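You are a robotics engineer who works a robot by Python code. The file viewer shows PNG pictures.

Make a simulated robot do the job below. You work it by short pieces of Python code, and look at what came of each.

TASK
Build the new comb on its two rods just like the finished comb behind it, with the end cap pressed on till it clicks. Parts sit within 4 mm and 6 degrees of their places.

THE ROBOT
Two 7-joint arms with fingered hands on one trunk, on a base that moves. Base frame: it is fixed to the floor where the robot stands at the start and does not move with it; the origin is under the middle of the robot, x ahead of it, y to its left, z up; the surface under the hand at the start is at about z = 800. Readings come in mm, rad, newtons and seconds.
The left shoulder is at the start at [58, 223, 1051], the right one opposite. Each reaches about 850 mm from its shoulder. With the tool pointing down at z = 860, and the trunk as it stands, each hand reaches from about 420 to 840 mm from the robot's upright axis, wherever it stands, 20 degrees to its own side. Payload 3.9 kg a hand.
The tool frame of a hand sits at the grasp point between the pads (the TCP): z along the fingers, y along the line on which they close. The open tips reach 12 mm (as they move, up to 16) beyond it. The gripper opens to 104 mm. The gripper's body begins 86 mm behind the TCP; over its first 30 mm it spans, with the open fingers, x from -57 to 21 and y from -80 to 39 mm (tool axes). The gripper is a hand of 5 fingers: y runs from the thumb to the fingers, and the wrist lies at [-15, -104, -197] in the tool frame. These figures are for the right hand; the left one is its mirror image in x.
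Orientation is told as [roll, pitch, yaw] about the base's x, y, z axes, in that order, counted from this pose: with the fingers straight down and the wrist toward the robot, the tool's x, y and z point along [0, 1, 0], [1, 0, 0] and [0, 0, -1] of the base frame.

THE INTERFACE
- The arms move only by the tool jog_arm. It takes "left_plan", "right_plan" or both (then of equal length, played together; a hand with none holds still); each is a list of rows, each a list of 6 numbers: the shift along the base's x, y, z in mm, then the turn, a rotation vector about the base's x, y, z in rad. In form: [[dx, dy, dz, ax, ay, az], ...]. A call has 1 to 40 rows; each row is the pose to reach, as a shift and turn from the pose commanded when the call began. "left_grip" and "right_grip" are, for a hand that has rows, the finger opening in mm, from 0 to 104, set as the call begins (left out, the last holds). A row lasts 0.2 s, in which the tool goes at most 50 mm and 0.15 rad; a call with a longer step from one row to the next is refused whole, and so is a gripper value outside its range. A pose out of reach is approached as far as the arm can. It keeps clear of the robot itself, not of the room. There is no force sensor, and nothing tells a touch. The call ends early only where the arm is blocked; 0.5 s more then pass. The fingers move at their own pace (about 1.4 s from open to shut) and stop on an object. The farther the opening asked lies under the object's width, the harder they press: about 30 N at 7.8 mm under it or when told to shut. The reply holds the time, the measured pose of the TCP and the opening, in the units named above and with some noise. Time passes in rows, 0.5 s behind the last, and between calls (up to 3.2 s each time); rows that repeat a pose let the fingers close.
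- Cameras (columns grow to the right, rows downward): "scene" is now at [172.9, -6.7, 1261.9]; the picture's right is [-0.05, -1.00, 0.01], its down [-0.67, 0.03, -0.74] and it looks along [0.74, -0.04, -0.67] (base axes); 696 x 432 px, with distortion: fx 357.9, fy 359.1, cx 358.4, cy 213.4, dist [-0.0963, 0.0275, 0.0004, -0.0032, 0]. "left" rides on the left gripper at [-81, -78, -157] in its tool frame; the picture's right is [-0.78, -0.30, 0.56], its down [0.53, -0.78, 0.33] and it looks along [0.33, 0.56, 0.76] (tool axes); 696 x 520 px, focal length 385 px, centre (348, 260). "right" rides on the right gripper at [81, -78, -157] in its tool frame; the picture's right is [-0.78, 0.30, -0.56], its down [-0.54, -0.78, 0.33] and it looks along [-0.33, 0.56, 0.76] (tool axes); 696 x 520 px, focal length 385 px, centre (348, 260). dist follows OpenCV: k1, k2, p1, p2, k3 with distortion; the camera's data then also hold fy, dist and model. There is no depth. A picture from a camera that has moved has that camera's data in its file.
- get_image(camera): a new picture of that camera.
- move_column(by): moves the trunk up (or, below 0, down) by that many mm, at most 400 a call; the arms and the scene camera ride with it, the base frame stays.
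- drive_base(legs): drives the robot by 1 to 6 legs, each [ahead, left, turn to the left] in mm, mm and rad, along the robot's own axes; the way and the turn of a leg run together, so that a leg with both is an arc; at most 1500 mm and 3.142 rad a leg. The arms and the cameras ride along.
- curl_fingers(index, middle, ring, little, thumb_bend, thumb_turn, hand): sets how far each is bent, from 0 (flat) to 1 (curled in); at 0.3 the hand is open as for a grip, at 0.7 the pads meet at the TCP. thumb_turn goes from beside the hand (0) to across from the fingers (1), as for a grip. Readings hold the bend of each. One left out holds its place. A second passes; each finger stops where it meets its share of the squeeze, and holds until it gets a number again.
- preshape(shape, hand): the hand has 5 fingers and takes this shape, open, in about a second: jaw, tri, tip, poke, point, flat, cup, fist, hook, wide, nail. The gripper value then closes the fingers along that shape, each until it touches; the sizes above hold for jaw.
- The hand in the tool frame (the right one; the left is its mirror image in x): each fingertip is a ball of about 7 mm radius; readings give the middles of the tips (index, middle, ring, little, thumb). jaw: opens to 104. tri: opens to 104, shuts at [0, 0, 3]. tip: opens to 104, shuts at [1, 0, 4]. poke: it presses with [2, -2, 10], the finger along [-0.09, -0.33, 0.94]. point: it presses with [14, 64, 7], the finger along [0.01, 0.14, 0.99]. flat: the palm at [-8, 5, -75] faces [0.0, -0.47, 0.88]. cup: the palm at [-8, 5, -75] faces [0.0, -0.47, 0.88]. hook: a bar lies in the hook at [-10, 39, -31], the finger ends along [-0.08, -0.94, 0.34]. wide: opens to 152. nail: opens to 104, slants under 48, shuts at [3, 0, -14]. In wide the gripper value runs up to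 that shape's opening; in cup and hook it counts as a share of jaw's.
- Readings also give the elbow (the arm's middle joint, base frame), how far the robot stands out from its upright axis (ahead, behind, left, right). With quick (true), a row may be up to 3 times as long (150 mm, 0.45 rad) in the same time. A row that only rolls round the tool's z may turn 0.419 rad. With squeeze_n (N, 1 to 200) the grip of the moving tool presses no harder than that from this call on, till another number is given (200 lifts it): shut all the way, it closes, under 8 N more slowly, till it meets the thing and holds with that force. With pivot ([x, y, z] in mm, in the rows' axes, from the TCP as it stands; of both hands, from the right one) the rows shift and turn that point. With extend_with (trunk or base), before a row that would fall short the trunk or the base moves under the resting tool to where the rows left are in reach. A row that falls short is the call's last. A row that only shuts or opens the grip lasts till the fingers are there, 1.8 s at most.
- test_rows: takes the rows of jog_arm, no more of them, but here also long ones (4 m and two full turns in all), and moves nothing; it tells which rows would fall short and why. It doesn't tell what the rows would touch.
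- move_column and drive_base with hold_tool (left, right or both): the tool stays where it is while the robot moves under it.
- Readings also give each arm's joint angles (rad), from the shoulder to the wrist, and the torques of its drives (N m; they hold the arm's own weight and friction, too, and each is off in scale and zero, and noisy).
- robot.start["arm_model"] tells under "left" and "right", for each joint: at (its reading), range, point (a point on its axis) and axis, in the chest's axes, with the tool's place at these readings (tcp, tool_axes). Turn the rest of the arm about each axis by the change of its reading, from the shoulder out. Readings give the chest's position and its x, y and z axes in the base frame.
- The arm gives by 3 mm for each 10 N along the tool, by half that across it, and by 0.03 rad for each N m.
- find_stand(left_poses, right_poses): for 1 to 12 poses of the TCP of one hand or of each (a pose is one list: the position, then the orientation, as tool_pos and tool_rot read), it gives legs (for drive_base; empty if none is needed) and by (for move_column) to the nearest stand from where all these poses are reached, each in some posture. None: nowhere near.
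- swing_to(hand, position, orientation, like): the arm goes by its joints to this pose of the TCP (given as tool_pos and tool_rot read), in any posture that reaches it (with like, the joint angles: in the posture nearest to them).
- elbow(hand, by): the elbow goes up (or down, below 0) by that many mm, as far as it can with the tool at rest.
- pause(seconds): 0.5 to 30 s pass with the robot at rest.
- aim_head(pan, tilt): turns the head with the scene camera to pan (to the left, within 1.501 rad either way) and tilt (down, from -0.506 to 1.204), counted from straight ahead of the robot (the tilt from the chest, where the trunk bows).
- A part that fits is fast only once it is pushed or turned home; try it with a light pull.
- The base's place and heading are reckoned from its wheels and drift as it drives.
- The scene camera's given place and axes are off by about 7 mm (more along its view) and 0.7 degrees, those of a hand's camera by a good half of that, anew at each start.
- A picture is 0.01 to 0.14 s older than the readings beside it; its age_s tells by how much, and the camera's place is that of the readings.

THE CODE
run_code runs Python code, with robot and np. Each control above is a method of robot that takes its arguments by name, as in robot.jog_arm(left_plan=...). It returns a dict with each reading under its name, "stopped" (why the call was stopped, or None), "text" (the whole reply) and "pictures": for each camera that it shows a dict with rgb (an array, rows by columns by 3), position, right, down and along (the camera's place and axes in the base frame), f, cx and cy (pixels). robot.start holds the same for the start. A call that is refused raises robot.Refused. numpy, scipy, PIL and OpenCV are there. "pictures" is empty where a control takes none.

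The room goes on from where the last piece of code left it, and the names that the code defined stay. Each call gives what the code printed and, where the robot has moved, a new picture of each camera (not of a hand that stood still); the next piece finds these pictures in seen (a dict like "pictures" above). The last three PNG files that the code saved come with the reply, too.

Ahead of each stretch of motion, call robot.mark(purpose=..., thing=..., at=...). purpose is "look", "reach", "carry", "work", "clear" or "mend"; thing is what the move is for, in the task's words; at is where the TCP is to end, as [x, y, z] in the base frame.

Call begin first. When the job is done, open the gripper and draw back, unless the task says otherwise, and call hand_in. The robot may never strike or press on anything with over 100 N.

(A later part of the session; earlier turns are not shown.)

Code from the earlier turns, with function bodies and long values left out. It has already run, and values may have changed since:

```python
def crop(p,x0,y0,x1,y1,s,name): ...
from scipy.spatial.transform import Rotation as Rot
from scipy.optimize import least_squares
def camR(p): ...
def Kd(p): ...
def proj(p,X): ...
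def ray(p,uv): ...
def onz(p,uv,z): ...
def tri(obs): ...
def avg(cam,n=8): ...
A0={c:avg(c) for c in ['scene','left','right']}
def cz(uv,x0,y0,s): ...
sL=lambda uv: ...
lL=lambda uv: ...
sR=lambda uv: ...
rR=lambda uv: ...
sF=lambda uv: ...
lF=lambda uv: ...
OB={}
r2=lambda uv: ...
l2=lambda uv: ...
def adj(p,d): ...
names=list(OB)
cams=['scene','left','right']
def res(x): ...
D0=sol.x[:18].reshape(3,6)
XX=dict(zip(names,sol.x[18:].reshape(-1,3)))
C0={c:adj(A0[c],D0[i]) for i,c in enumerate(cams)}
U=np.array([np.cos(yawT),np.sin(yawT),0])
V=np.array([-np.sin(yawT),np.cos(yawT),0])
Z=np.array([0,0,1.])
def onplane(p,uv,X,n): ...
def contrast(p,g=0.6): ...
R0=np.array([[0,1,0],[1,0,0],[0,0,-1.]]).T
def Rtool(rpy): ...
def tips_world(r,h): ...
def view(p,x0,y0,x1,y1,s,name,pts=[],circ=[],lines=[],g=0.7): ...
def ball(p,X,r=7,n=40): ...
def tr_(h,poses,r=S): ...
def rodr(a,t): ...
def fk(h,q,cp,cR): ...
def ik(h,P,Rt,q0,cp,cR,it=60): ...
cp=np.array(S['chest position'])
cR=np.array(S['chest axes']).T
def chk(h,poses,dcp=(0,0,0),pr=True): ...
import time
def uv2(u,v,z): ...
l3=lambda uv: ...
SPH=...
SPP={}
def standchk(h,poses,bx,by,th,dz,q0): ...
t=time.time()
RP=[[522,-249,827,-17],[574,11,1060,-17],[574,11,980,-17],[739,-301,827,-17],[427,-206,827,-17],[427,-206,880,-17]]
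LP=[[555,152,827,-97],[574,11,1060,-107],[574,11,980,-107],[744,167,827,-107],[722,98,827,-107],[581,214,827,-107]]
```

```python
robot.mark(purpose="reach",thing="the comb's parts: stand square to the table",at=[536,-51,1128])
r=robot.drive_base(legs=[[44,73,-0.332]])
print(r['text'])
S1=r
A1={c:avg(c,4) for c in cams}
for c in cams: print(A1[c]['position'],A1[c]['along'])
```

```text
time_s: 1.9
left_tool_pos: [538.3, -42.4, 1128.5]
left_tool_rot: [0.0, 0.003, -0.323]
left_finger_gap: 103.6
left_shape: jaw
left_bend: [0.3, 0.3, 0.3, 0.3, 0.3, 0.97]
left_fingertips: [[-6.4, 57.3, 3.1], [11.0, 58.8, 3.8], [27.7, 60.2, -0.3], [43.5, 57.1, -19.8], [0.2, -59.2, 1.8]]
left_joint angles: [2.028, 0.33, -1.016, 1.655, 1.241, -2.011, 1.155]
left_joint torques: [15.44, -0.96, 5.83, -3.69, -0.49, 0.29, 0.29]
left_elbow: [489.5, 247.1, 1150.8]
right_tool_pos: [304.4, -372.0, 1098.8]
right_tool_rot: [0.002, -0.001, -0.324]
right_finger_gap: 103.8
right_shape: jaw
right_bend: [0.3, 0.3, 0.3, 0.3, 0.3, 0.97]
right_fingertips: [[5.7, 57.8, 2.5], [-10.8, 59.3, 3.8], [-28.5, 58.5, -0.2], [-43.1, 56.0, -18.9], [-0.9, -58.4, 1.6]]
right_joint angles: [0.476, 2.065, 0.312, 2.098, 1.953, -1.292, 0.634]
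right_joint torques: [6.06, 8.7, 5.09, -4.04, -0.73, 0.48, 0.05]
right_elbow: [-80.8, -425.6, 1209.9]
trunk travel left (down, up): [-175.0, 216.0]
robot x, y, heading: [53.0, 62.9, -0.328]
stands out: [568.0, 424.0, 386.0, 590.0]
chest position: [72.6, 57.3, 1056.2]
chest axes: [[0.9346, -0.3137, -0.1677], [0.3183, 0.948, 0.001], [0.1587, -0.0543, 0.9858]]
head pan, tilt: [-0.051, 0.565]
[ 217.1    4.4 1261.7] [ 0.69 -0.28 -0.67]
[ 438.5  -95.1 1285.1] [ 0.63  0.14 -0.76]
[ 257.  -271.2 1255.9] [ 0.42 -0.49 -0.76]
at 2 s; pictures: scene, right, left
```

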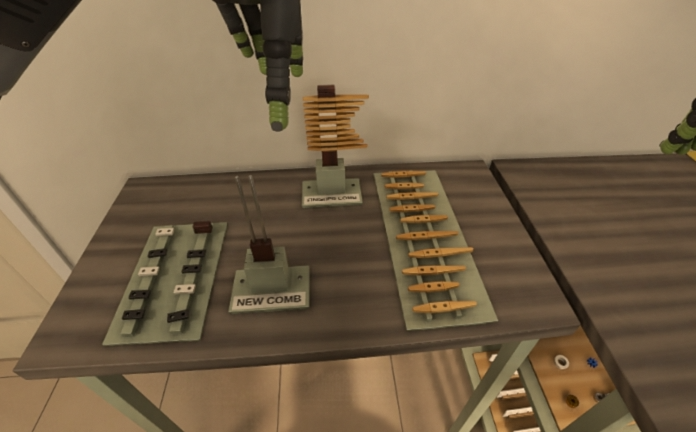

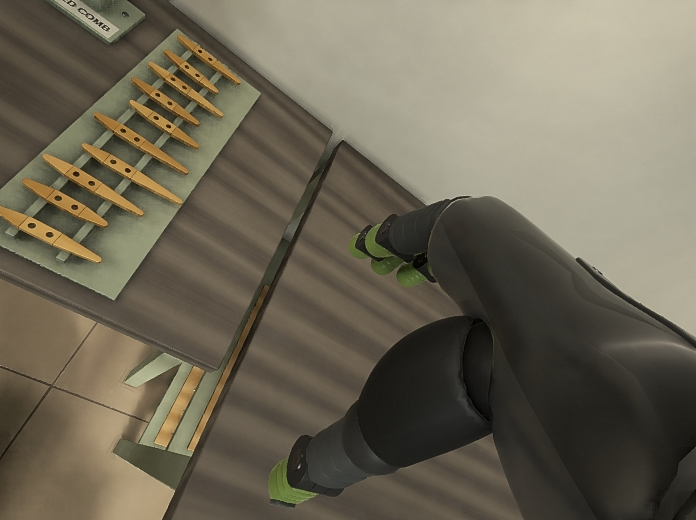

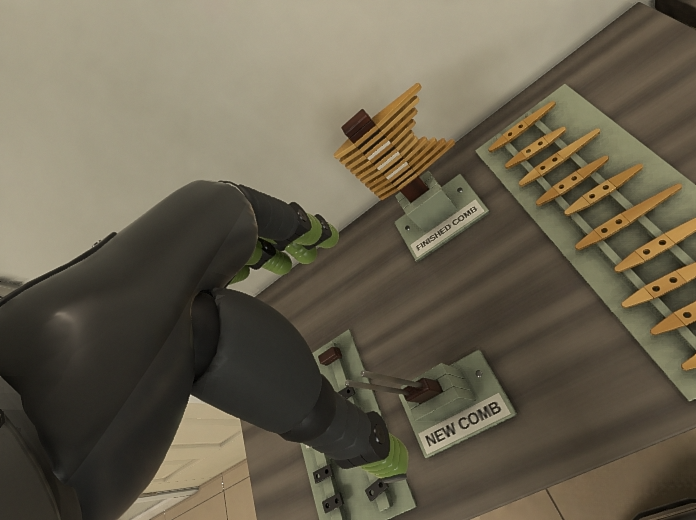

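```python
from scipy import ndimage as ndi
def gray(p):
    if 'g' not in p:
        im=p['rgbf'] if 'rgbf' in p else p['rgb'].astype(float); p['g']=im@[0.4,0.45,0.15]
    return p['g']
def samp(g,uv): return ndi.map_coordinates(g,[uv[...,1],uv[...,0]],order=1,mode='nearest')
def circ3(X,r,n=24,R=np.eye(3)):
    t=np.arange(n)*2*np.pi/n;return X+r*np.c_[np.cos(t),np.sin(t),0*t]@R.T
def holefit(p,X,r=3.2,srch=3.,uv0=None,R=np.eye(3)):
    # darkest ellipse (projected circle) against its ring
    g=gray(p);c=proj(p,X)[0];e=proj(p,circ3(X,1,24,R))-c
    if uv0 is not None:c=np.array(uv0,float)
    px=1/np.linalg.norm(e,axis=1).mean()
    ins=np.vstack([e*(r-0.6*px),e*max(r-1.3*px,0.4*r)]);out=np.vstack([e*(r+0.6*px),e*(r+min(1.3*px,2.))])
    best=np.zeros(2)
    for rng,st in [(srch,.5),(.5,.1)]:
        a=np.arange(-rng,rng+1e-6,st);G=np.stack(np.meshgrid(a,a),-1).reshape(-1,2)+best
        sc=np.log(samp(g,c+G[:,None]+out)+20).mean(1)-np.log(samp(g,c+G[:,None]+ins)+20).mean(1)
        best=G[sc.argmax()]
    return c+best,sc.max()
C1={c:adj(A1[c],D0[i]) for i,c in enumerate(cams)}
def inview(p,X,m=6):
    uv=proj(p,X)[0];h,w=p['rgb'].shape[:2];return (X-p['position'])@p['along']>0 and m<uv[0]<w-m and m<uv[1]<h-m
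pts={c:[proj(C1[c],XX[n])[0] for n in names if inview(C1[c],XX[n])] for c in cams}
view(C1['scene'],95,130,510,350,3,'a.png',pts=pts['scene'])
view(C1['left'],300,70,696,470,3,'b.png',pts=pts['left'])
view(C1['right'],0,0,280,310,4,'c.png',pts=pts['right'])
```

```text
at 2 s; pictures: a.png, b.png, c.png
```

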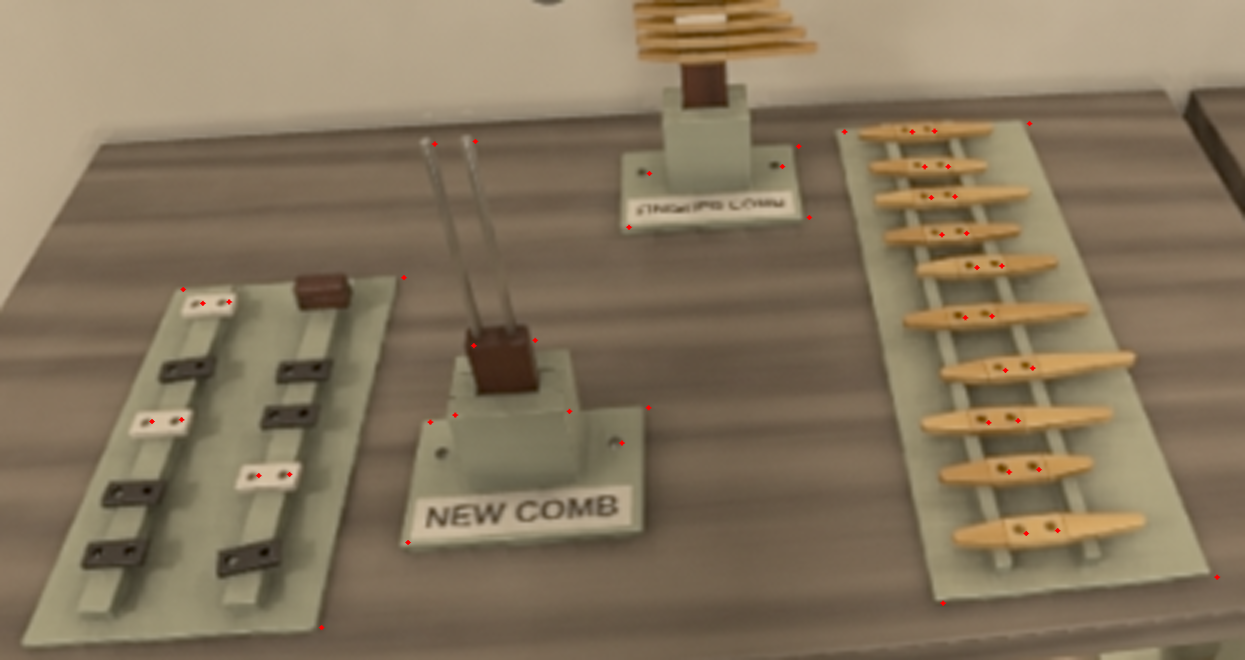

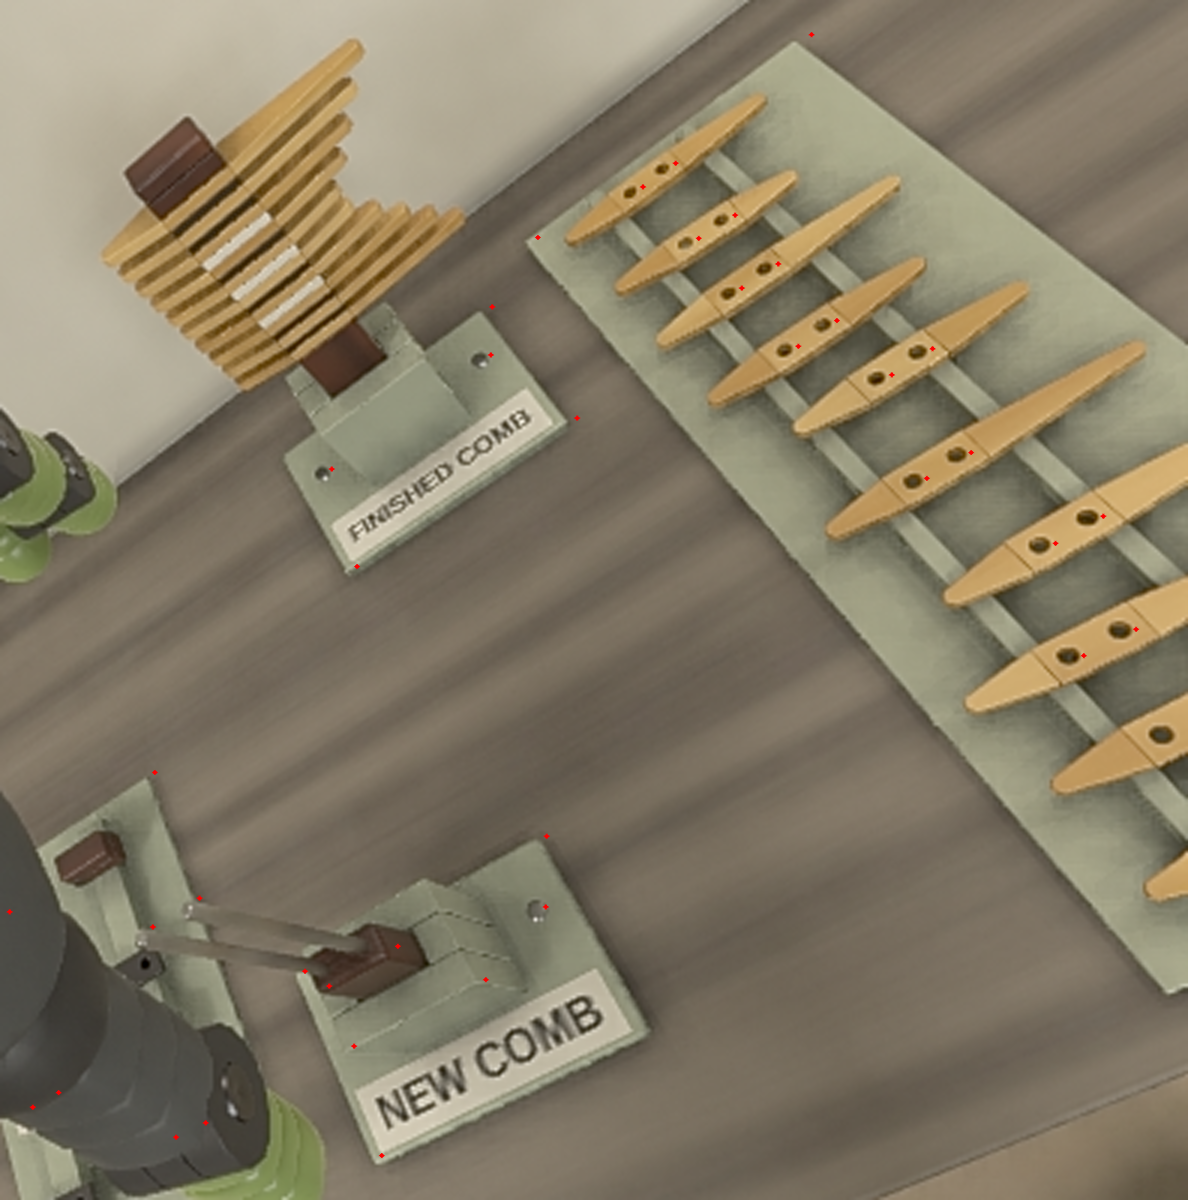

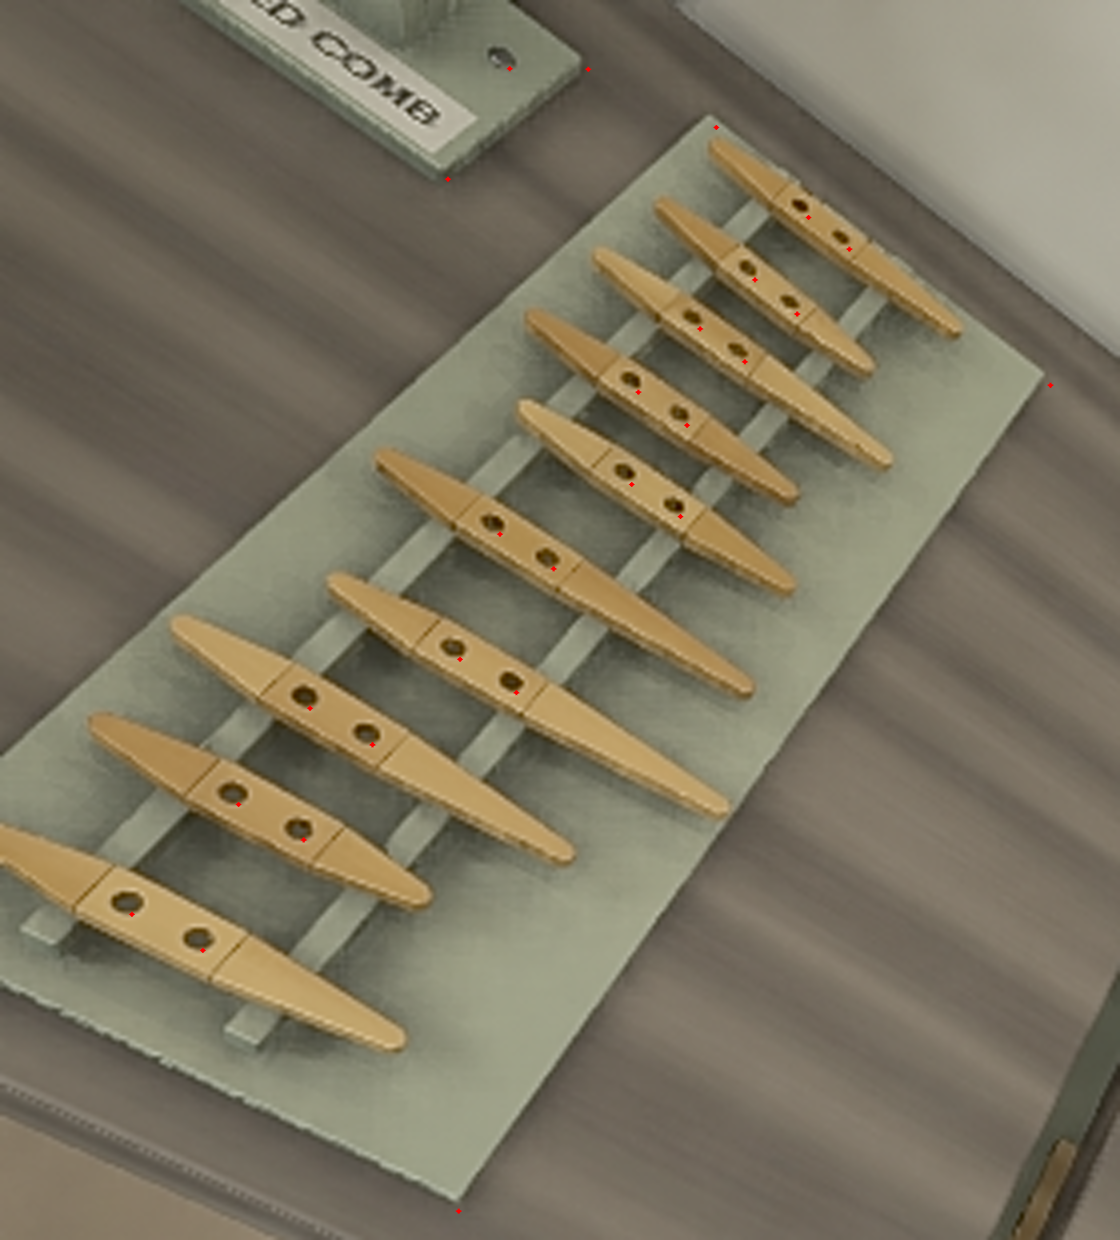

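```python
from scipy.sparse import lil_matrix
VIEWS=[]
for n,(a,b) in SPH.items():
    if n[0]=='B':
        OB[n+'a']={'left':l3(a)};OB[n+'b']={'left':l3(b)}
        XX[n+'a'],XX[n+'b']=onz(C0['left'],[l3(a),l3(b)],825.3)
for c in cams:
    o={n:np.array(OB[n][c]) for n in OB if c in OB[n]}
    for n in o:
        if n[0] in 'TW': o[n]=holefit(C0[c],XX[n],3.2 if n[0]=='T' else 2.8,1.,uv0=o[n])[0]
    VIEWS.append(dict(cam=c,p=A0[c],obs=o,pre=True))
s1=lambda uv:cz(uv,95,130,3);l1=lambda uv:cz(uv,300,70,3);r1=lambda uv:cz(uv,0,0,4)
man={'scene':{k:s1(v) for k,v in dict(rodL=(426,143),rodR=(467,141),nsR=(615,442),fsL=(642,172),fsR=(775,165),nBR=(643,407),nFL=(402,542),tBR=(397,277),tFR=(315,627),mFL=(936,600),mFR=(1210,573),mBL=(837,130),mBR=(1023,121),fbFL=(621,226),fbFR=(802,216),fbBR=(792,145)).items()},
 'left':{k:l1(v) for k,v in dict(rodL=(143,938),rodR=(189,910),nsR=(536,910),fsL=(322,473),fsR=(480,360),nBR=(537,839),nFL=(376,1158),tBR=(148,778),mBL=(527,241),mBR=(796,42),fbFL=(348,568),fbFR=(566,423),fbBR=(481,312)).items()},
 'right':{k:r1(v) for k,v in dict(fsR=(501,57),mBL=(709,115),mBR=(1043,373),mFR=(456,1199),fbFR=(440,169),fbBR=(581,59)).items()}}
off={'scene':(-2.2,-.5),'left':(-4.8,.8),'right':(-1.5,-2.8)}
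for c in cams:
    o=dict(man[c])
    for n in XX:
        if (n[0]=='T' or (n[0]=='W' and c=='scene')) and inview(C1[c],XX[n]):
            uv,sc=holefit(C1[c],XX[n],3.2 if n[0]=='T' else 2.8,2.,uv0=proj(C1[c],XX[n])[0]+off[c])
            if sc>0.08:o[n]=uv
    VIEWS.append(dict(cam=c,p=A1[c],obs=o,pre=False))
def fastproj(pos,R,p,X):
    Xc=(X-pos)@R;x=Xc[:,0]/Xc[:,2];y=Xc[:,1]/Xc[:,2]
    if 'dist' in p:
        k1,k2,p1,p2,k3=p['dist'];r2=x*x+y*y;f=1+k1*r2+k2*r2*r2
        x,y=x*f+2*p1*x*y+p2*(r2+2*x*x),y*f+p1*(r2+2*y*y)+2*p2*x*y
    return np.c_[p['f']*x+p['cx'],p.get('fy',p['f'])*y+p['cy']]
CAL={c:D0[i].copy() for i,c in enumerate(cams)}
PRE=np.zeros(3)
def BA(extra=None,pr=True):
    global PRE
    nm=sorted({n for v in VIEWS for n in v['obs']});ix={n:i for i,n in enumerate(nm)};nv=len(VIEWS)
    gs=[[n for n in nm if n[0]=='T' and len(n)==3],[n for n in nm if n[0] in 'WB' and len(n)==3],['mFL','mFR','mBR','mBL','tBR','tBL','tFR'],['nFL','nBR','nBL','fbFL','fbFR','fbBR'],['rodL','rodR'],['nsR','fsL','fsR']]
    gs=[[ix[n] for n in g] for g in gs]
    prs=[(ix[n],ix[n[:-1]+'b']) for n in nm if n[-1]=='a' and n[:-1]+'b' in ix]+[(ix['rodL'],ix['rodR'])]
    for v in VIEWS:
        v['R']=camR(v['p']);v['idx']=[ix[n] for n in v['obs']];v['uv']=np.array(list(v['obs'].values()));v.setdefault('d',np.zeros(6))
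        v['sig']=np.array([[0.2 if n[0] in 'TW' else 0.45] for n in v['obs']])
    def res(x):
        D=x[:18].reshape(3,6);pre=x[18:21];pitch=x[21];dv=x[22:22+6*nv].reshape(-1,6);X=x[22+6*nv:].reshape(-1,3);r=[]
        Xp=X@rodr(Z,pre[2]).T+[pre[0],pre[1],0]
        for v,e in zip(VIEWS,dv):
            d=D[cams.index(v['cam'])]+e;R=v['R']@Rot.from_rotvec(d[3:]).as_matrix();pos=v['p']['position']+v['R']@d[:3]
            r.append(((fastproj(pos,R,v['p'],(Xp if v['pre'] else X)[v['idx']])-v['uv'])/v['sig']).ravel())
            r.append(e/np.array([.5,.5,.5,.0025,.0025,.0025]))
        for ci,c in enumerate(cams):
            s=1 if c=='scene' else .55
            r.append(D[ci]/(np.array([4.5,4.5,9,.008,.008,.008])*s))
        for g in gs: r.append((X[g,2]-X[g,2].mean())/0.15)
        r.append(np.array([(np.linalg.norm(X[a]-X[b])-pitch)/0.1 for a,b in prs]))
        r.append(pre/np.array([10,10,.02]))
        if extra: r.append(extra(D,X,ix))
        return np.concatenate(r)
    x0=np.r_[np.ravel([CAL[c] for c in cams]),PRE,16,np.ravel([v['d'] for v in VIEWS]),np.ravel([XX[n] for n in nm])]
    s=least_squares(res,x0,loss='soft_l1',f_scale=1.5,x_scale='jac',max_nfev=25)
    x=s.x
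    for i,c in enumerate(cams):CAL[c]=x[6*i:6*i+6]
    PRE=x[18:21]
    for v,e in zip(VIEWS,x[22:22+6*nv].reshape(-1,6)):v['d']=e
    for n,X in zip(nm,x[22+6*nv:].reshape(-1,3)):XX[n]=X
    cov=np.linalg.inv(s.jac.T@s.jac);sd=np.sqrt(np.diag(cov))
    if pr:
        for i,c in enumerate(cams):print(c,CAL[c][:3],np.degrees(CAL[c][3:]),'sd',sd[6*i:6*i+3])
        print('pre',PRE,'pitch',x[21],'rms',np.sqrt(np.mean(s.fun**2)))
        for v in VIEWS:print(v['cam'],len(v['obs']),v['d'][:3],np.degrees(v['d'][3:]))
        for n in ['rodL','rodR','T3a','T9a','W3a','mFL','nBR','hFL']:print(n,XX[n],sd[22+6*nv+3*ix[n]:][:3])
t=time.time();BA();print(time.time()-t)
```

```text
scene [ -7.     0.43 -18.37] [-0.64  0.34  0.45] sd [3.36 3.02 4.17]
left [ 2.8   2.21 -1.92] [0.07 0.04 0.02] sd [3.1  2.32 3.79]
right [ 2.37 -3.08  5.18] [-0.01 -0.05 -0.2 ] sd [2.64 2.85 3.72]
pre [-0.68 -0.18 -0.01] pitch 15.830020942380209 rms 0.46426619244553613
scene 48 [ 0.   -0.09  0.12] [-0.    0.02  0.02]
left 41 [0.23 0.4  0.15] [ 0.04 -0.01 -0.03]
right 31 [ 0.14 -0.09  0.  ] [-0.02  0.05 -0.03]
scene 42 [-0.06  0.09 -0.16] [-0.04  0.01  0.02]
left 29 [-0.13 -0.29 -0.17] [-0.02  0.02  0.04]
right 26 [-0.05 -0.01  0.04] [ 0.02 -0.07 -0.03]
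rodL [ 574.13   21.82 1018.39] [5.47 4.13 5.6 ]
rodR [ 569.71    6.61 1018.38] [5.4  3.92 5.61]
T3a [ 525.71 -239.37  825.42] [4.9  3.01 8.61]
T9a [ 742.47 -289.56  825.43] [8.36 3.74 8.61]
W3a [601.59 150.4  824.61] [6.09 6.15 8.65]
mFL [ 419.84 -147.69  809.75] [3.6  2.66 8.88]
nBR [581.51 -50.27 814.06] [5.73 3.36 8.83]
hFL [569.03  28.52 908.42] [5.55 4.28 7.43]
3.010789394378662
at 2 s; pictures: none, as the robot has not moved
```

```python
robot.mark(purpose="reach",thing="spacer",at=[555,154,830])
r=robot.preshape(shape='tip',hand='left');print(r['text'])
pl=avg('left',2);ps=avg('scene',2)
def cal(c,p): return adj(p,CAL[c])
tl=tips_world(r,'left')
view(cal('left',pl),100,150,480,520,3,'a.png',lines=[ball(cal('left',pl),X) for X in tl])
view(cal('scene',ps),200,0,340,140,6,'b.png',lines=[ball(cal('scene',ps),X) for X in tl])
pr_=cal('right',A1['right'])
for uv in [(22,930),(46,943),(225,1031),(248,1044)]:
    X=onz(pr_,r1(uv),820)[0];print(X,X@U,X@V)
for i in range(10):
    c=(XX[f'T{i}a']+XX[f'T{i}b'])/2;print(i,c,c@U,c@V)
a,b=onz(pr_,[r1((76,905)),r1((111,866))],825.4);print('width',np.linalg.norm(a-b))
a,b=onz(pr_,[r1((211,974)),r1((247,934))],825.4);print('width',np.linalg.norm(a-b))
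```

```text
time_s: 2.8
left_tool_pos: [537.8, -42.9, 1128.7]
left_tool_rot: [0.0, 0.001, -0.323]
left_finger_gap: 97.4
left_shape: tip
left_bend: [0.31, 0.9, 0.92, 0.92, 0.33, 0.97]
left_fingertips: [[-0.3, 57.6, 1.5], [9.4, -4.5, -41.8], [25.4, -8.2, -50.0], [35.6, -9.0, -54.9], [0.2, -59.2, 1.8]]
left_joint angles: [2.03, 0.33, -1.016, 1.655, 1.241, -2.011, 1.155]
left_joint torques: [15.36, -0.36, 6.0, -4.0, -0.48, 0.38, 0.18]
left_elbow: [489.5, 247.1, 1150.8]
right_tool_pos: [304.0, -372.4, 1098.7]
right_tool_rot: [0.002, -0.001, -0.324]
right_finger_gap: 103.8
right_shape: jaw
right_bend: [0.3, 0.3, 0.3, 0.3, 0.3, 0.97]
right_fingertips: [[5.7, 57.8, 2.5], [-10.8, 59.3, 3.8], [-28.5, 58.5, -0.2], [-43.1, 56.0, -18.9], [-0.9, -58.4, 1.6]]
right_joint angles: [0.476, 2.065, 0.312, 2.098, 1.953, -1.292, 0.634]
right_joint torques: [5.33, 9.33, 5.42, -4.1, -0.66, 0.59, 0.1]
right_elbow: [-81.5, -422.9, 1206.5]
trunk travel left (down, up): [-175.0, 216.0]
robot x, y, heading: [53.0, 63.0, -0.328]
stands out: [559.0, 424.0, 385.0, 590.0]
chest position: [72.3, 57.1, 1056.3]
chest axes: [[0.9346, -0.3137, -0.1675], [0.3184, 0.948, 0.0014], [0.1583, -0.0546, 0.9859]]
head pan, tilt: [-0.051, 0.565]
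[ 420.23 -180.86  820.  ] 454.8384548508975 -49.30092464295654
[ 418.5  -185.77  820.  ] 454.6199175036687 -54.5009480172626
[ 407.16 -223.25  820.  ] 454.8057626378141 -93.66189957702488
[ 405.23 -228.4   820.  ] 454.4724036015288 -99.15079220925185
0 [ 428.38 -204.27  825.42] 469.5034185136397 -69.2791841197781
1 [ 463.   -214.59  825.45] 505.63415085715667 -68.96368495852134
2 [ 494.78 -220.61  825.41] 537.776926466948 -65.36701500590114
3 [ 523.53 -246.97  825.39] 573.0099015546233 -82.11309101772541
4 [ 567.03 -245.52  825.42] 614.1524267619623 -67.93944872514996
5 [ 602.12 -272.17  825.38] 655.5295837336223 -83.09165139377028
6 [ 636.32 -266.19  825.43] 686.4655009080292 -67.3211208923871
7 [ 671.04 -276.57  825.43] 722.6926290303766 -67.02791788740869
8 [ 701.37 -287.29  825.41] 754.8376994171288 -68.35632638430295
9 [ 740.22 -297.12  825.42] 794.8604068304508 -66.33379400587103
width 11.874738999044984
width 12.536589105183651
at 4 s; pictures: scene, left, a.png, b.png
```

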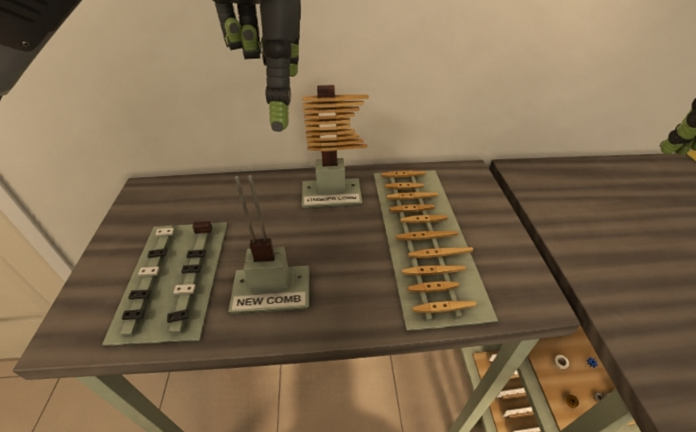

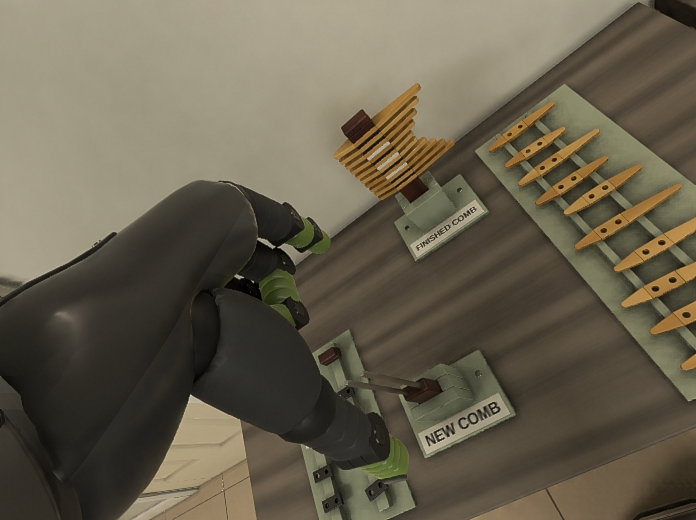

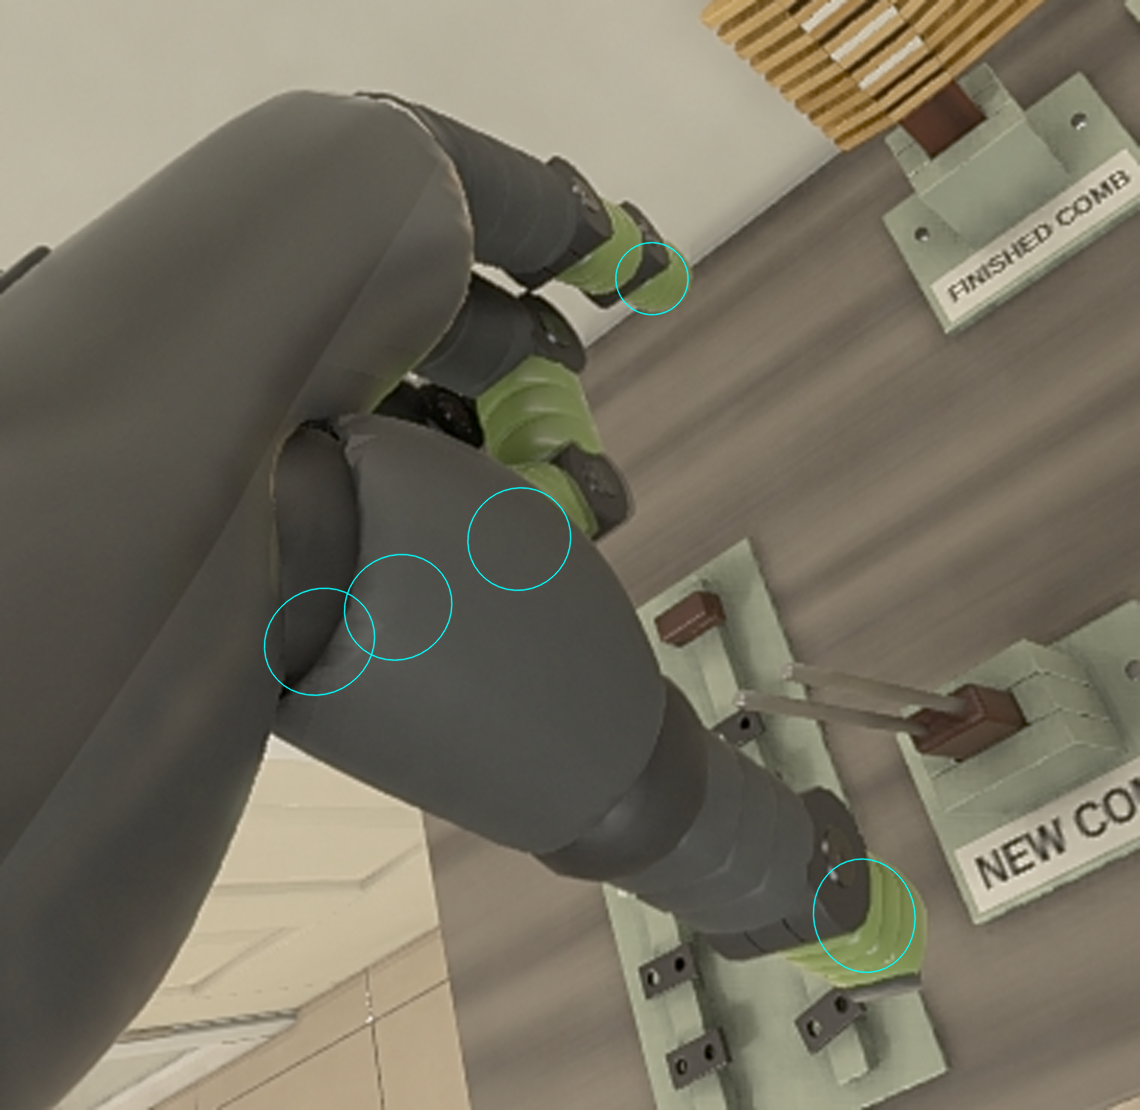

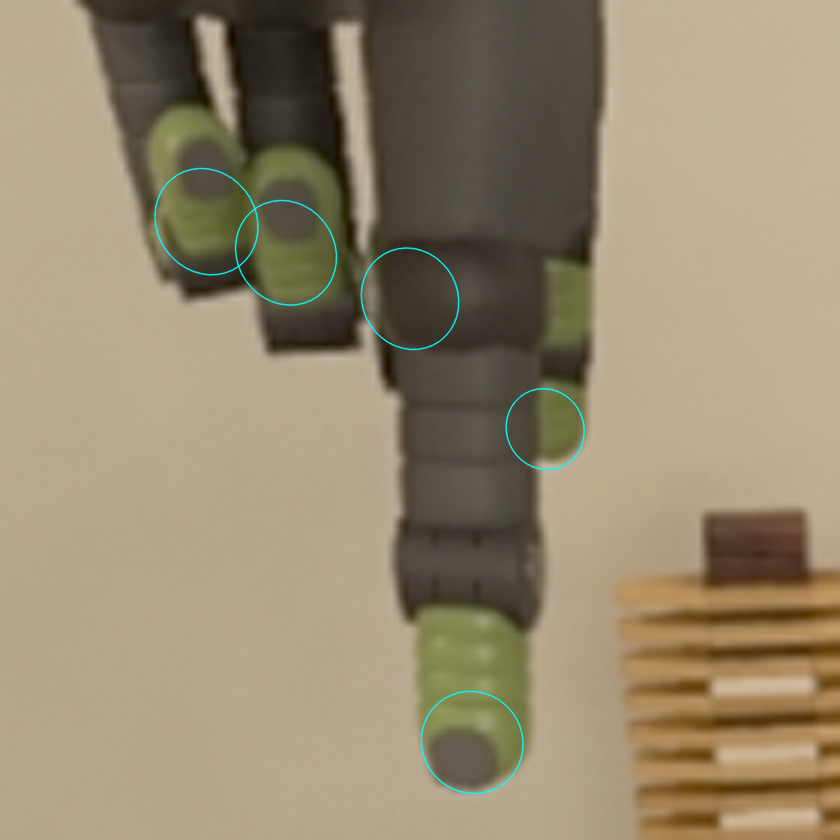

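```python
def chest(r): return np.array(r['chest position']),np.array(r['chest axes']).T
cp1,cR1=chest(r)
def part(n):
    a,b=XX[n+'a'],XX[n+'b'];d=a-b;return (a+b)/2,np.arctan2(-d[0],d[1])
c3,y3=part('T3');print(c3,np.degrees(y3))
dV=XX['mFL']-XX['mBL'];print('table yaw',np.degrees(np.arctan2(-dV[1],-dV[0])))
q0=np.array(r['right_joint angles'])
tgt=np.r_[c3[:2],935]+6*V
for seed in ([1.6,.74,-1.48,1.86,.9,-1.3,1.14],[1.3,1.1,-1.0,1.9,1.2,-1.3,1.0]):
    q,e,mg,pt=ik('right',tgt,Rtool([0,0,y3]),seed,cp1,cR1,it=12);print(q,e,mg,pt[3])
    for s in np.linspace(0,1,7):
        P,R,ax,pt=fk('right',q0+(q-q0)*s,cp1,cR1);print('  ',P.round(),np.degrees(Rot.from_matrix(R@R0.T).as_euler('xyz')).round(),pt[3].round())
```

```text
[ 523.53 -246.97  825.39] -15.990750902329065
table yaw -16.555851786223666
[ 1.8   0.73 -1.39  1.91  1.11 -1.49  1.12] 3.663157155469487e-13 [1.16 1.14 1.18 0.6  1.75 0.52 1.88] [ 215.22 -440.82 1070.61]
   [ 302. -372. 1099.] [  0.   0. -19.] [ -82. -426. 1209.]
   [ 304. -420. 1062.] [ 11.   0. -27.] [ -88. -455. 1137.]
   [ 332. -430. 1012.] [ 18.   3. -30.] [ -60. -478. 1072.]
   [ 381. -405.  970.] [ 22.   6. -28.] [  -3. -490. 1027.]
   [ 437. -354.  943.] [ 20.   7. -24.] [  71. -490. 1012.]
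   [ 486. -294.  933.] [ 12.   5. -20.] [ 148. -474. 1027.]
   [ 525. -241.  935.] [  0.   0. -16.] [ 215. -441. 1071.]
[ 1.6   0.68 -1.13  1.91  1.   -1.64  1.03] 2.5562584902660564e-13 [1.36 1.09 1.44 0.6  1.86 0.37 1.97] [ 226.81 -432.39 1022.85]
   [ 302. -372. 1099.] [  0.   0. -19.] [ -82. -426. 1209.]
   [ 303. -421. 1061.] [  9.   0. -26.] [ -85. -457. 1136.]
   [ 328. -436. 1011.] [ 15.   3. -29.] [ -56. -479. 1069.]
   [ 373. -417.  966.] [ 18.   6. -29.] [  -1. -490. 1018.]
   [ 429. -371.  938.] [ 16.   7. -25.] [  73. -486.  992.]
   [ 482. -308.  928.] [ 10.   5. -21.] [ 153. -468.  995.]
   [ 525. -241.  935.] [  0.  -0. -16.] [ 227. -432. 1023.]
at 4 s; pictures: none, as the robot has not moved
```

```python
L=lambda a:[float(v) for v in a]
robot.mark(purpose="reach",thing="tooth 1 (longest)",at=L(np.r_[tgt[:2],827]))
r=robot.preshape(shape='tri',hand='right')
r=robot.swing_to(hand='right',position=L(tgt),orientation=[0,0,float(y3)],like=[1.8,0.73,-1.39,1.91,1.11,-1.49,1.12])
print(r['text'])
pr=avg('right',3);ps=avg('scene',3)
tr=tips_world(r,'right')
q=cal('right',pr)
view(q,0,0,696,520,2,'a.png',lines=[ball(q,X) for X in tr],pts=[proj(q,X)[0] for X in XX.values() if inview(q,X)])
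q=cal('scene',ps)
view(q,340,80,560,340,4,'b.png',lines=[ball(q,X) for X in tr],pts=[proj(q,X)[0] for X in XX.values() if inview(q,X)])
```

```text
time_s: 9.5
left_tool_pos: [538.3, -42.3, 1128.6]
left_tool_rot: [0.002, 0.002, -0.323]
left_finger_gap: 97.4
left_shape: tip
left_bend: [0.31, 0.93, 0.95, 0.96, 0.3, 0.97]
left_fingertips: [[-0.3, 57.6, 1.5], [8.9, -3.8, -47.2], [24.8, -6.8, -55.0], [36.8, -7.9, -62.0], [0.0, -59.9, 1.8]]
left_joint angles: [2.026, 0.33, -1.016, 1.658, 1.241, -2.012, 1.159]
left_joint torques: [15.54, -0.2, 5.72, -3.74, -0.47, 0.35, 0.25]
left_elbow: [490.6, 249.5, 1152.8]
right_tool_pos: [524.6, -241.5, 935.1]
right_tool_rot: [0.006, 0.003, -0.283]
right_finger_gap: 102.4
right_shape: tri
right_bend: [0.31, 0.3, 0.95, 0.96, 0.3, 0.97]
right_fingertips: [[8.1, 57.8, 3.0], [-9.5, 58.7, 4.1], [-25.1, -6.9, -54.3], [-36.0, -7.6, -62.5], [0.8, -60.0, 1.2]]
right_joint angles: [1.756, 0.731, -1.325, 1.92, 1.093, -1.522, 1.105]
right_joint torques: [16.36, 0.59, 7.38, -0.02, -0.84, 0.2, 0.14]
right_elbow: [217.1, -439.2, 1060.0]
trunk travel left (down, up): [-175.0, 216.0]
robot x, y, heading: [53.0, 63.0, -0.328]
stands out: [621.0, 423.0, 386.0, 498.0]
chest position: [73.8, 58.5, 1057.4]
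chest axes: [[0.9346, -0.3138, -0.1676], [0.3184, 0.948, 0.0006], [0.1587, -0.0539, 0.9859]]
head pan, tilt: [-0.051, 0.565]
at 11 s; pictures: scene, right, a.png, b.png
```

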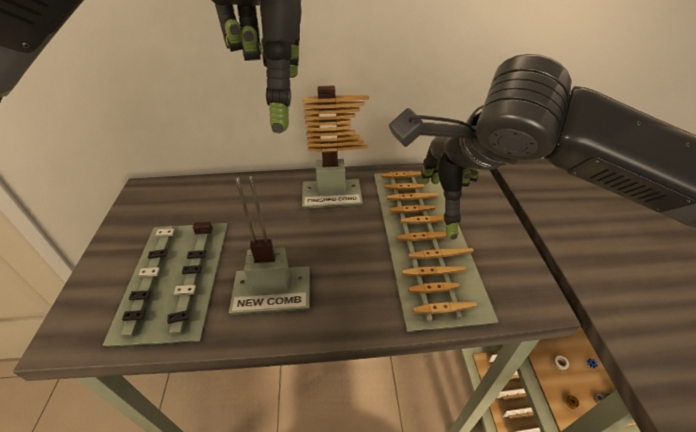

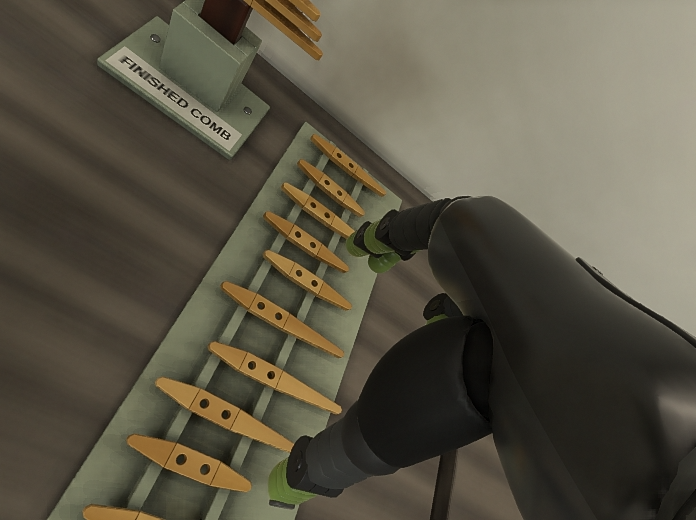

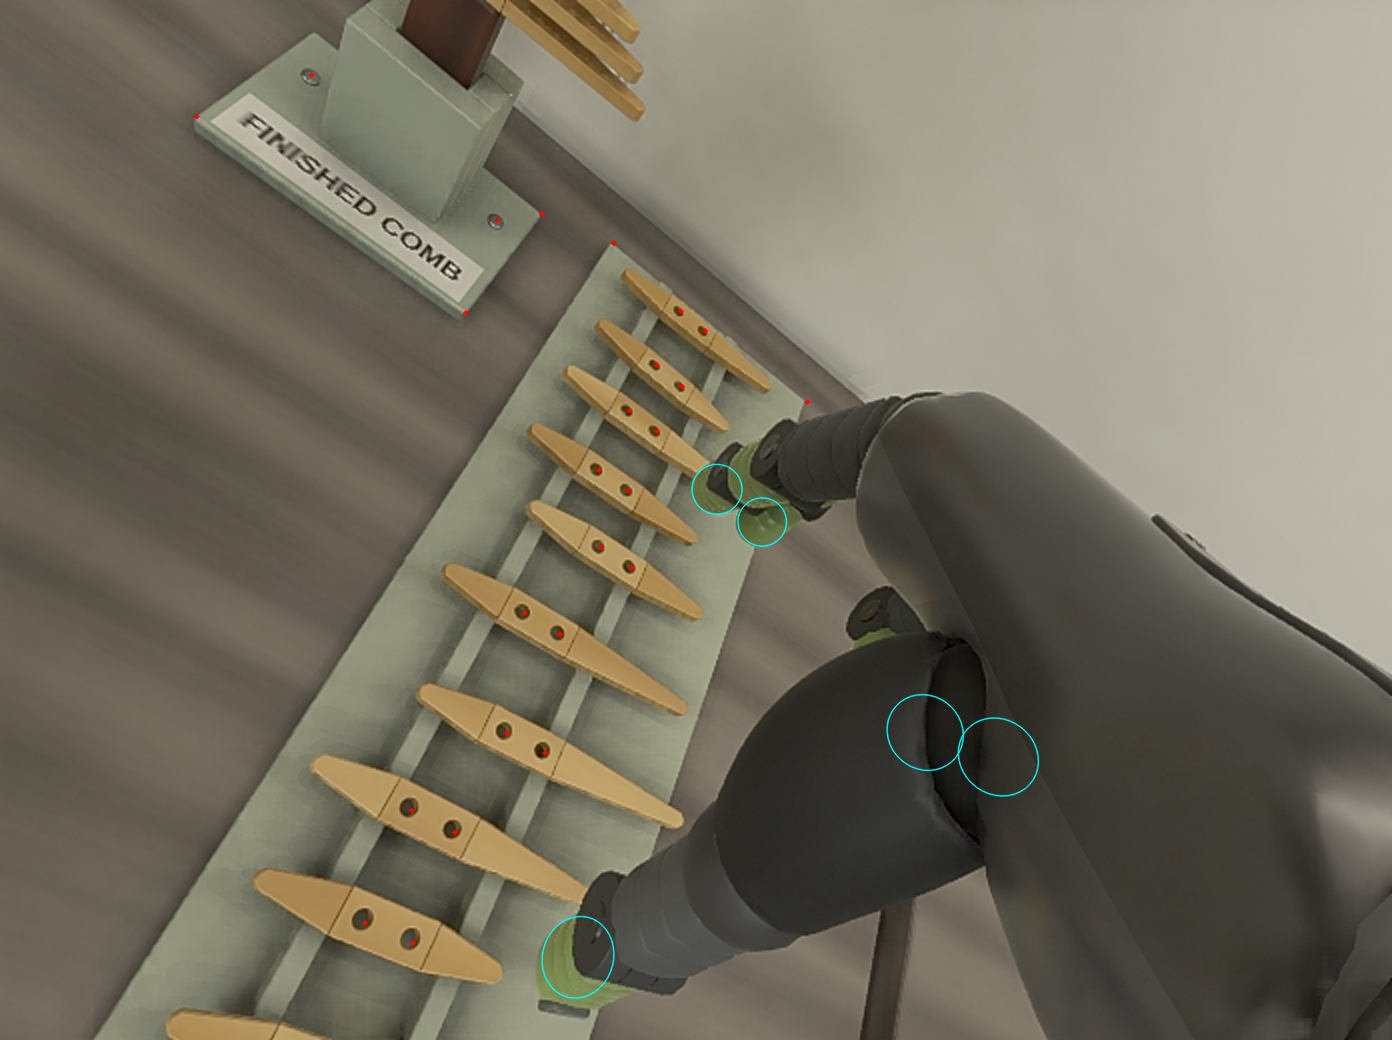

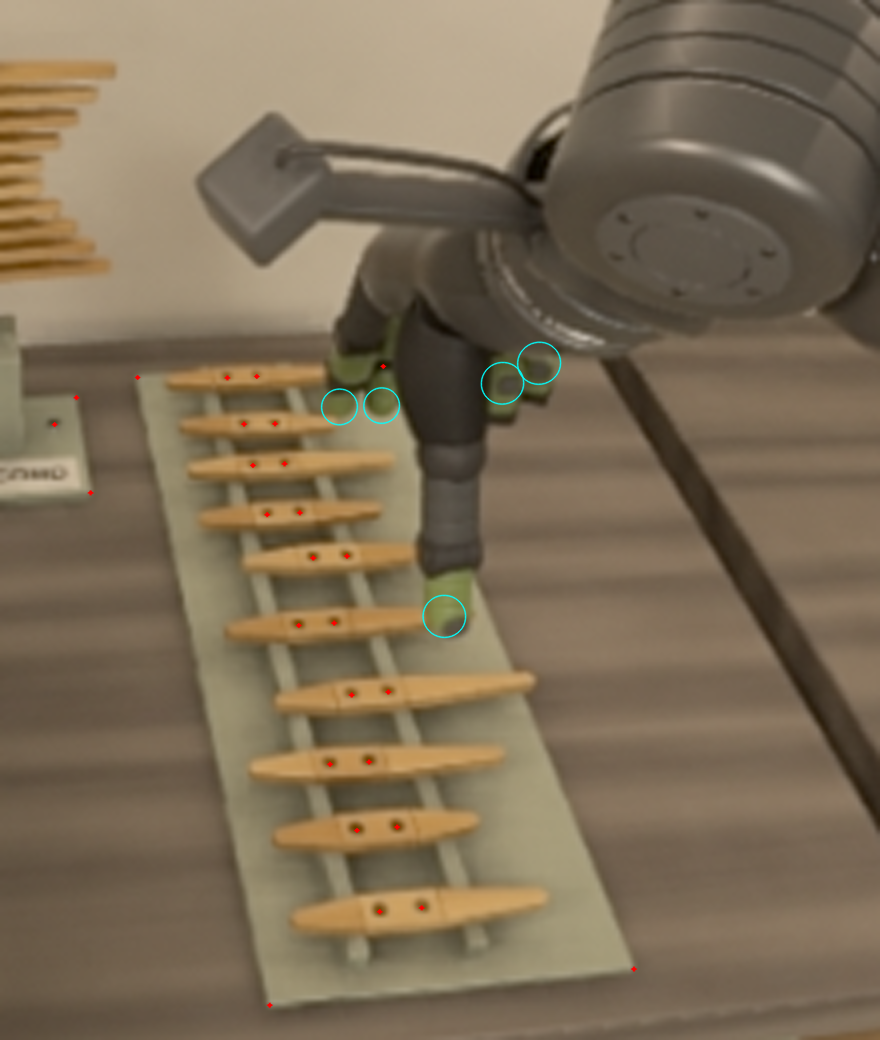

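```python
def addview(c,p,use,srch=3.,man={},thr=0.1):
    q=cal(c,p);o=dict(man)
    for n in use:
        if inview(q,XX[n],10):
            uv,sc=holefit(q,XX[n],3.2,srch)
            if sc>thr:o[n]=uv
    VIEWS.append(dict(cam=c,p=p,obs=o,pre=False));return o
z2=lambda uv:cz(uv,0,0,2)
o=addview('right',pr,[f'T{i}{s}' for i in range(1,10) for s in 'ab'],man={k:z2(v) for k,v in dict(fsL=(310,76),fsR=(495,221),fbFL=(194,117),fbFR=(462,310),fbBR=(540,214),mBL=(611,243)).items()})
BA()
CMD={'right':[tgt.copy(),Rtool([0,0,y3])],'left':[np.array([538.1,-42.5,1128.6]),Rtool([0.001,0.002,-0.323])]}
def Ry(yaw): return Rtool([0,0,yaw])
def plan(h,wps,v=42.,w=0.13,rad=35.,acc=14.,vend=None):
    """wps: list of (pos,R). returns list of (pos,R) rows with rounded corners and eased speed"""
    P=[CMD[h][0]]+[np.array(a,float) for a,b in wps];R0_=CMD[h][1]
    A=[np.zeros(3)]+[Rot.from_matrix(b@R0_.T).as_rotvec() for a,b in wps]
    Q=np.c_[np.array(P),np.array(A)*v/w];pts=[Q[0]]
    for i in range(1,len(Q)-1):
        a,b=Q[i-1]-Q[i],Q[i+1]-Q[i];la,lb=np.linalg.norm(a),np.linalg.norm(b)
        ri=rad[i-1] if np.ndim(rad) else rad
        pa=Q[i]+a*min(ri/la,.5);pb=Q[i]+b*min(ri/lb,.5)
        for t in np.linspace(0,1,12):pts.append((1-t)**2*pa+2*t*(1-t)*Q[i]+t*t*pb)
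    pts.append(Q[-1]);pts=np.array(pts);d=np.diff(pts,axis=0)
    s=np.r_[0,np.cumsum(np.maximum(np.linalg.norm(d[:,:3],axis=1),np.linalg.norm(d[:,3:],axis=1))+1e-9)];T=s[-1]
    ss=np.linspace(0,T,400);sp=np.minimum(v,np.minimum(np.sqrt(2*acc*ss+16),np.sqrt(2*acc*(T-ss)+9)))
    tt=np.r_[0,np.cumsum(np.diff(ss)/((sp[1:]+sp[:-1])/2))];n=max(1,int(np.ceil(tt[-1])))
    si=np.interp(np.linspace(0,tt[-1],n+1)[1:],tt,ss)
    out=np.array([np.interp(si,s,pts[:,k]) for k in range(6)]).T
    return [(o[:3],Rot.from_rotvec(o[3:]*w/v).as_matrix()@R0_) for o in out]
def torows(h,pl): return [L(np.r_[p-CMD[h][0],Rot.from_matrix(R@CMD[h][1].T).as_rotvec()]) for p,R in pl]
LAST={}
def go(right=None,left=None,rg=None,lg=None,test=True,**kw):
    pls={h:p for h,p in (('right',right),('left',left)) if p};n=max(len(p) for p in pls.values());a={}
    for h,p in pls.items():
        pls[h]=p=list(p)+[p[-1]]*(n-len(p));a[h+'_plan']=torows(h,p)
    if test:
        t=robot.test_rows(**a)['text']
        if 'short' in t: print(t);raise RuntimeError('would fall short')
    if rg is not None:a['right_grip']=float(rg)
    if lg is not None:a['left_grip']=float(lg)
    r=robot.jog_arm(**a,**kw);LAST['r']=r
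    for h,p in pls.items():
        CMD[h]=[np.array(p[-1][0]),p[-1][1]]
        print(h,'rows',n,'cmd',CMD[h][0],'err',np.array(r[h+'_tool_pos'])-CMD[h][0],'rot err',np.degrees(Rot.from_matrix(Rtool(r[h+'_tool_rot'])@CMD[h][1].T).as_rotvec()),'gap',r[h+'_finger_gap'],'tips',[r[h+'_fingertips'][i] for i in (0,1,4)])
    if r['stopped']: print('STOPPED',r['stopped'],r['text']);raise RuntimeError('stopped')
    return r
def hold(h,n=1): return [(CMD[h][0].copy(),CMD[h][1])]*n
c3,y3=part('T3');cB,yB=part('B6');print(c3,np.degrees(y3),cB,np.degrees(yB))
g3=c3+7*V
pr_=plan('right',[(np.r_[g3[:2],862],Ry(y3))],v=14,acc=6)
pl_=plan('left',[((548,150,1100),Ry(-1.1)),(np.r_[cB[:2],920],Ry(yB-np.pi/2))],rad=70)
print(len(pr_),len(pl_))
print(robot.test_rows(right_plan=torows('right',pr_))['text']);print(robot.test_rows(left_plan=torows('left',pl_))['text'])
```

```text
scene [ -7.78   1.13 -18.91] [-0.65  0.38  0.46] sd [2.47 2.22 3.59]
left [ 2.33  2.03 -1.28] [0.08 0.07 0.04] sd [2.4  2.27 3.47]
right [ 2.76 -2.81  5.28] [-0.04  0.   -0.21] sd [2.36 2.38 3.53]
pre [-0.7  -0.26 -0.01] pitch 15.91459256969201 rms 0.4682201213926175
scene 48 [-0.02 -0.07  0.11] [-0.    0.02  0.02]
left 41 [0.21 0.43 0.13] [ 0.05 -0.01 -0.02]
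right 31 [ 0.13 -0.07  0.1 ] [-0.05  0.02 -0.03]
scene 42 [-0.04  0.09 -0.15] [-0.04  0.01  0.02]
left 29 [-0.12 -0.33 -0.15] [-0.02  0.03  0.03]
right 26 [-0.03  0.05  0.07] [-0.   -0.07 -0.04]
right 24 [-0.01 -0.08 -0.12] [0.04 0.05 0.02]
rodL [ 575.69   22.56 1016.64] [2.87 2.47 3.28]
rodR [ 571.25    7.27 1016.63] [2.87 2.47 3.28]
T3a [ 526.81 -240.18  822.62] [2.93 2.55 3.39]
T9a [ 744.78 -290.77  822.62] [3.25 2.68 3.39]
W3a [603.36 151.85 821.7 ] [3.01 2.69 3.51]
mFL [ 420.34 -147.87  806.84] [2.86 2.53 3.44]
nBR [582.99 -50.   811.18] [2.93 2.54 3.45]
hFL [570.53  29.29 906.06] [3.03 2.54 3.7 ]
[ 524.63 -247.82  822.59] -15.940897191567888 [555.27 155.63 821.71] -6.64393177828096
7 14
every row is in reach
right fingertips at the last pose, as now bent (base frame): [[585.0, -249.0, 859.0], [581.0, -266.0, 858.0], [513.0, -263.0, 917.0], [509.0, -274.0, 924.0], [469.0, -225.0, 860.0]]
every row is in reach
left fingertips at the last pose, as now bent (base frame): [[547.0, 100.0, 919.0], [563.0, 159.0, 968.0], [580.0, 161.0, 976.0], [592.0, 161.0, 983.0], [561.0, 217.0, 919.0]]
at 14 s; pictures: scene
```

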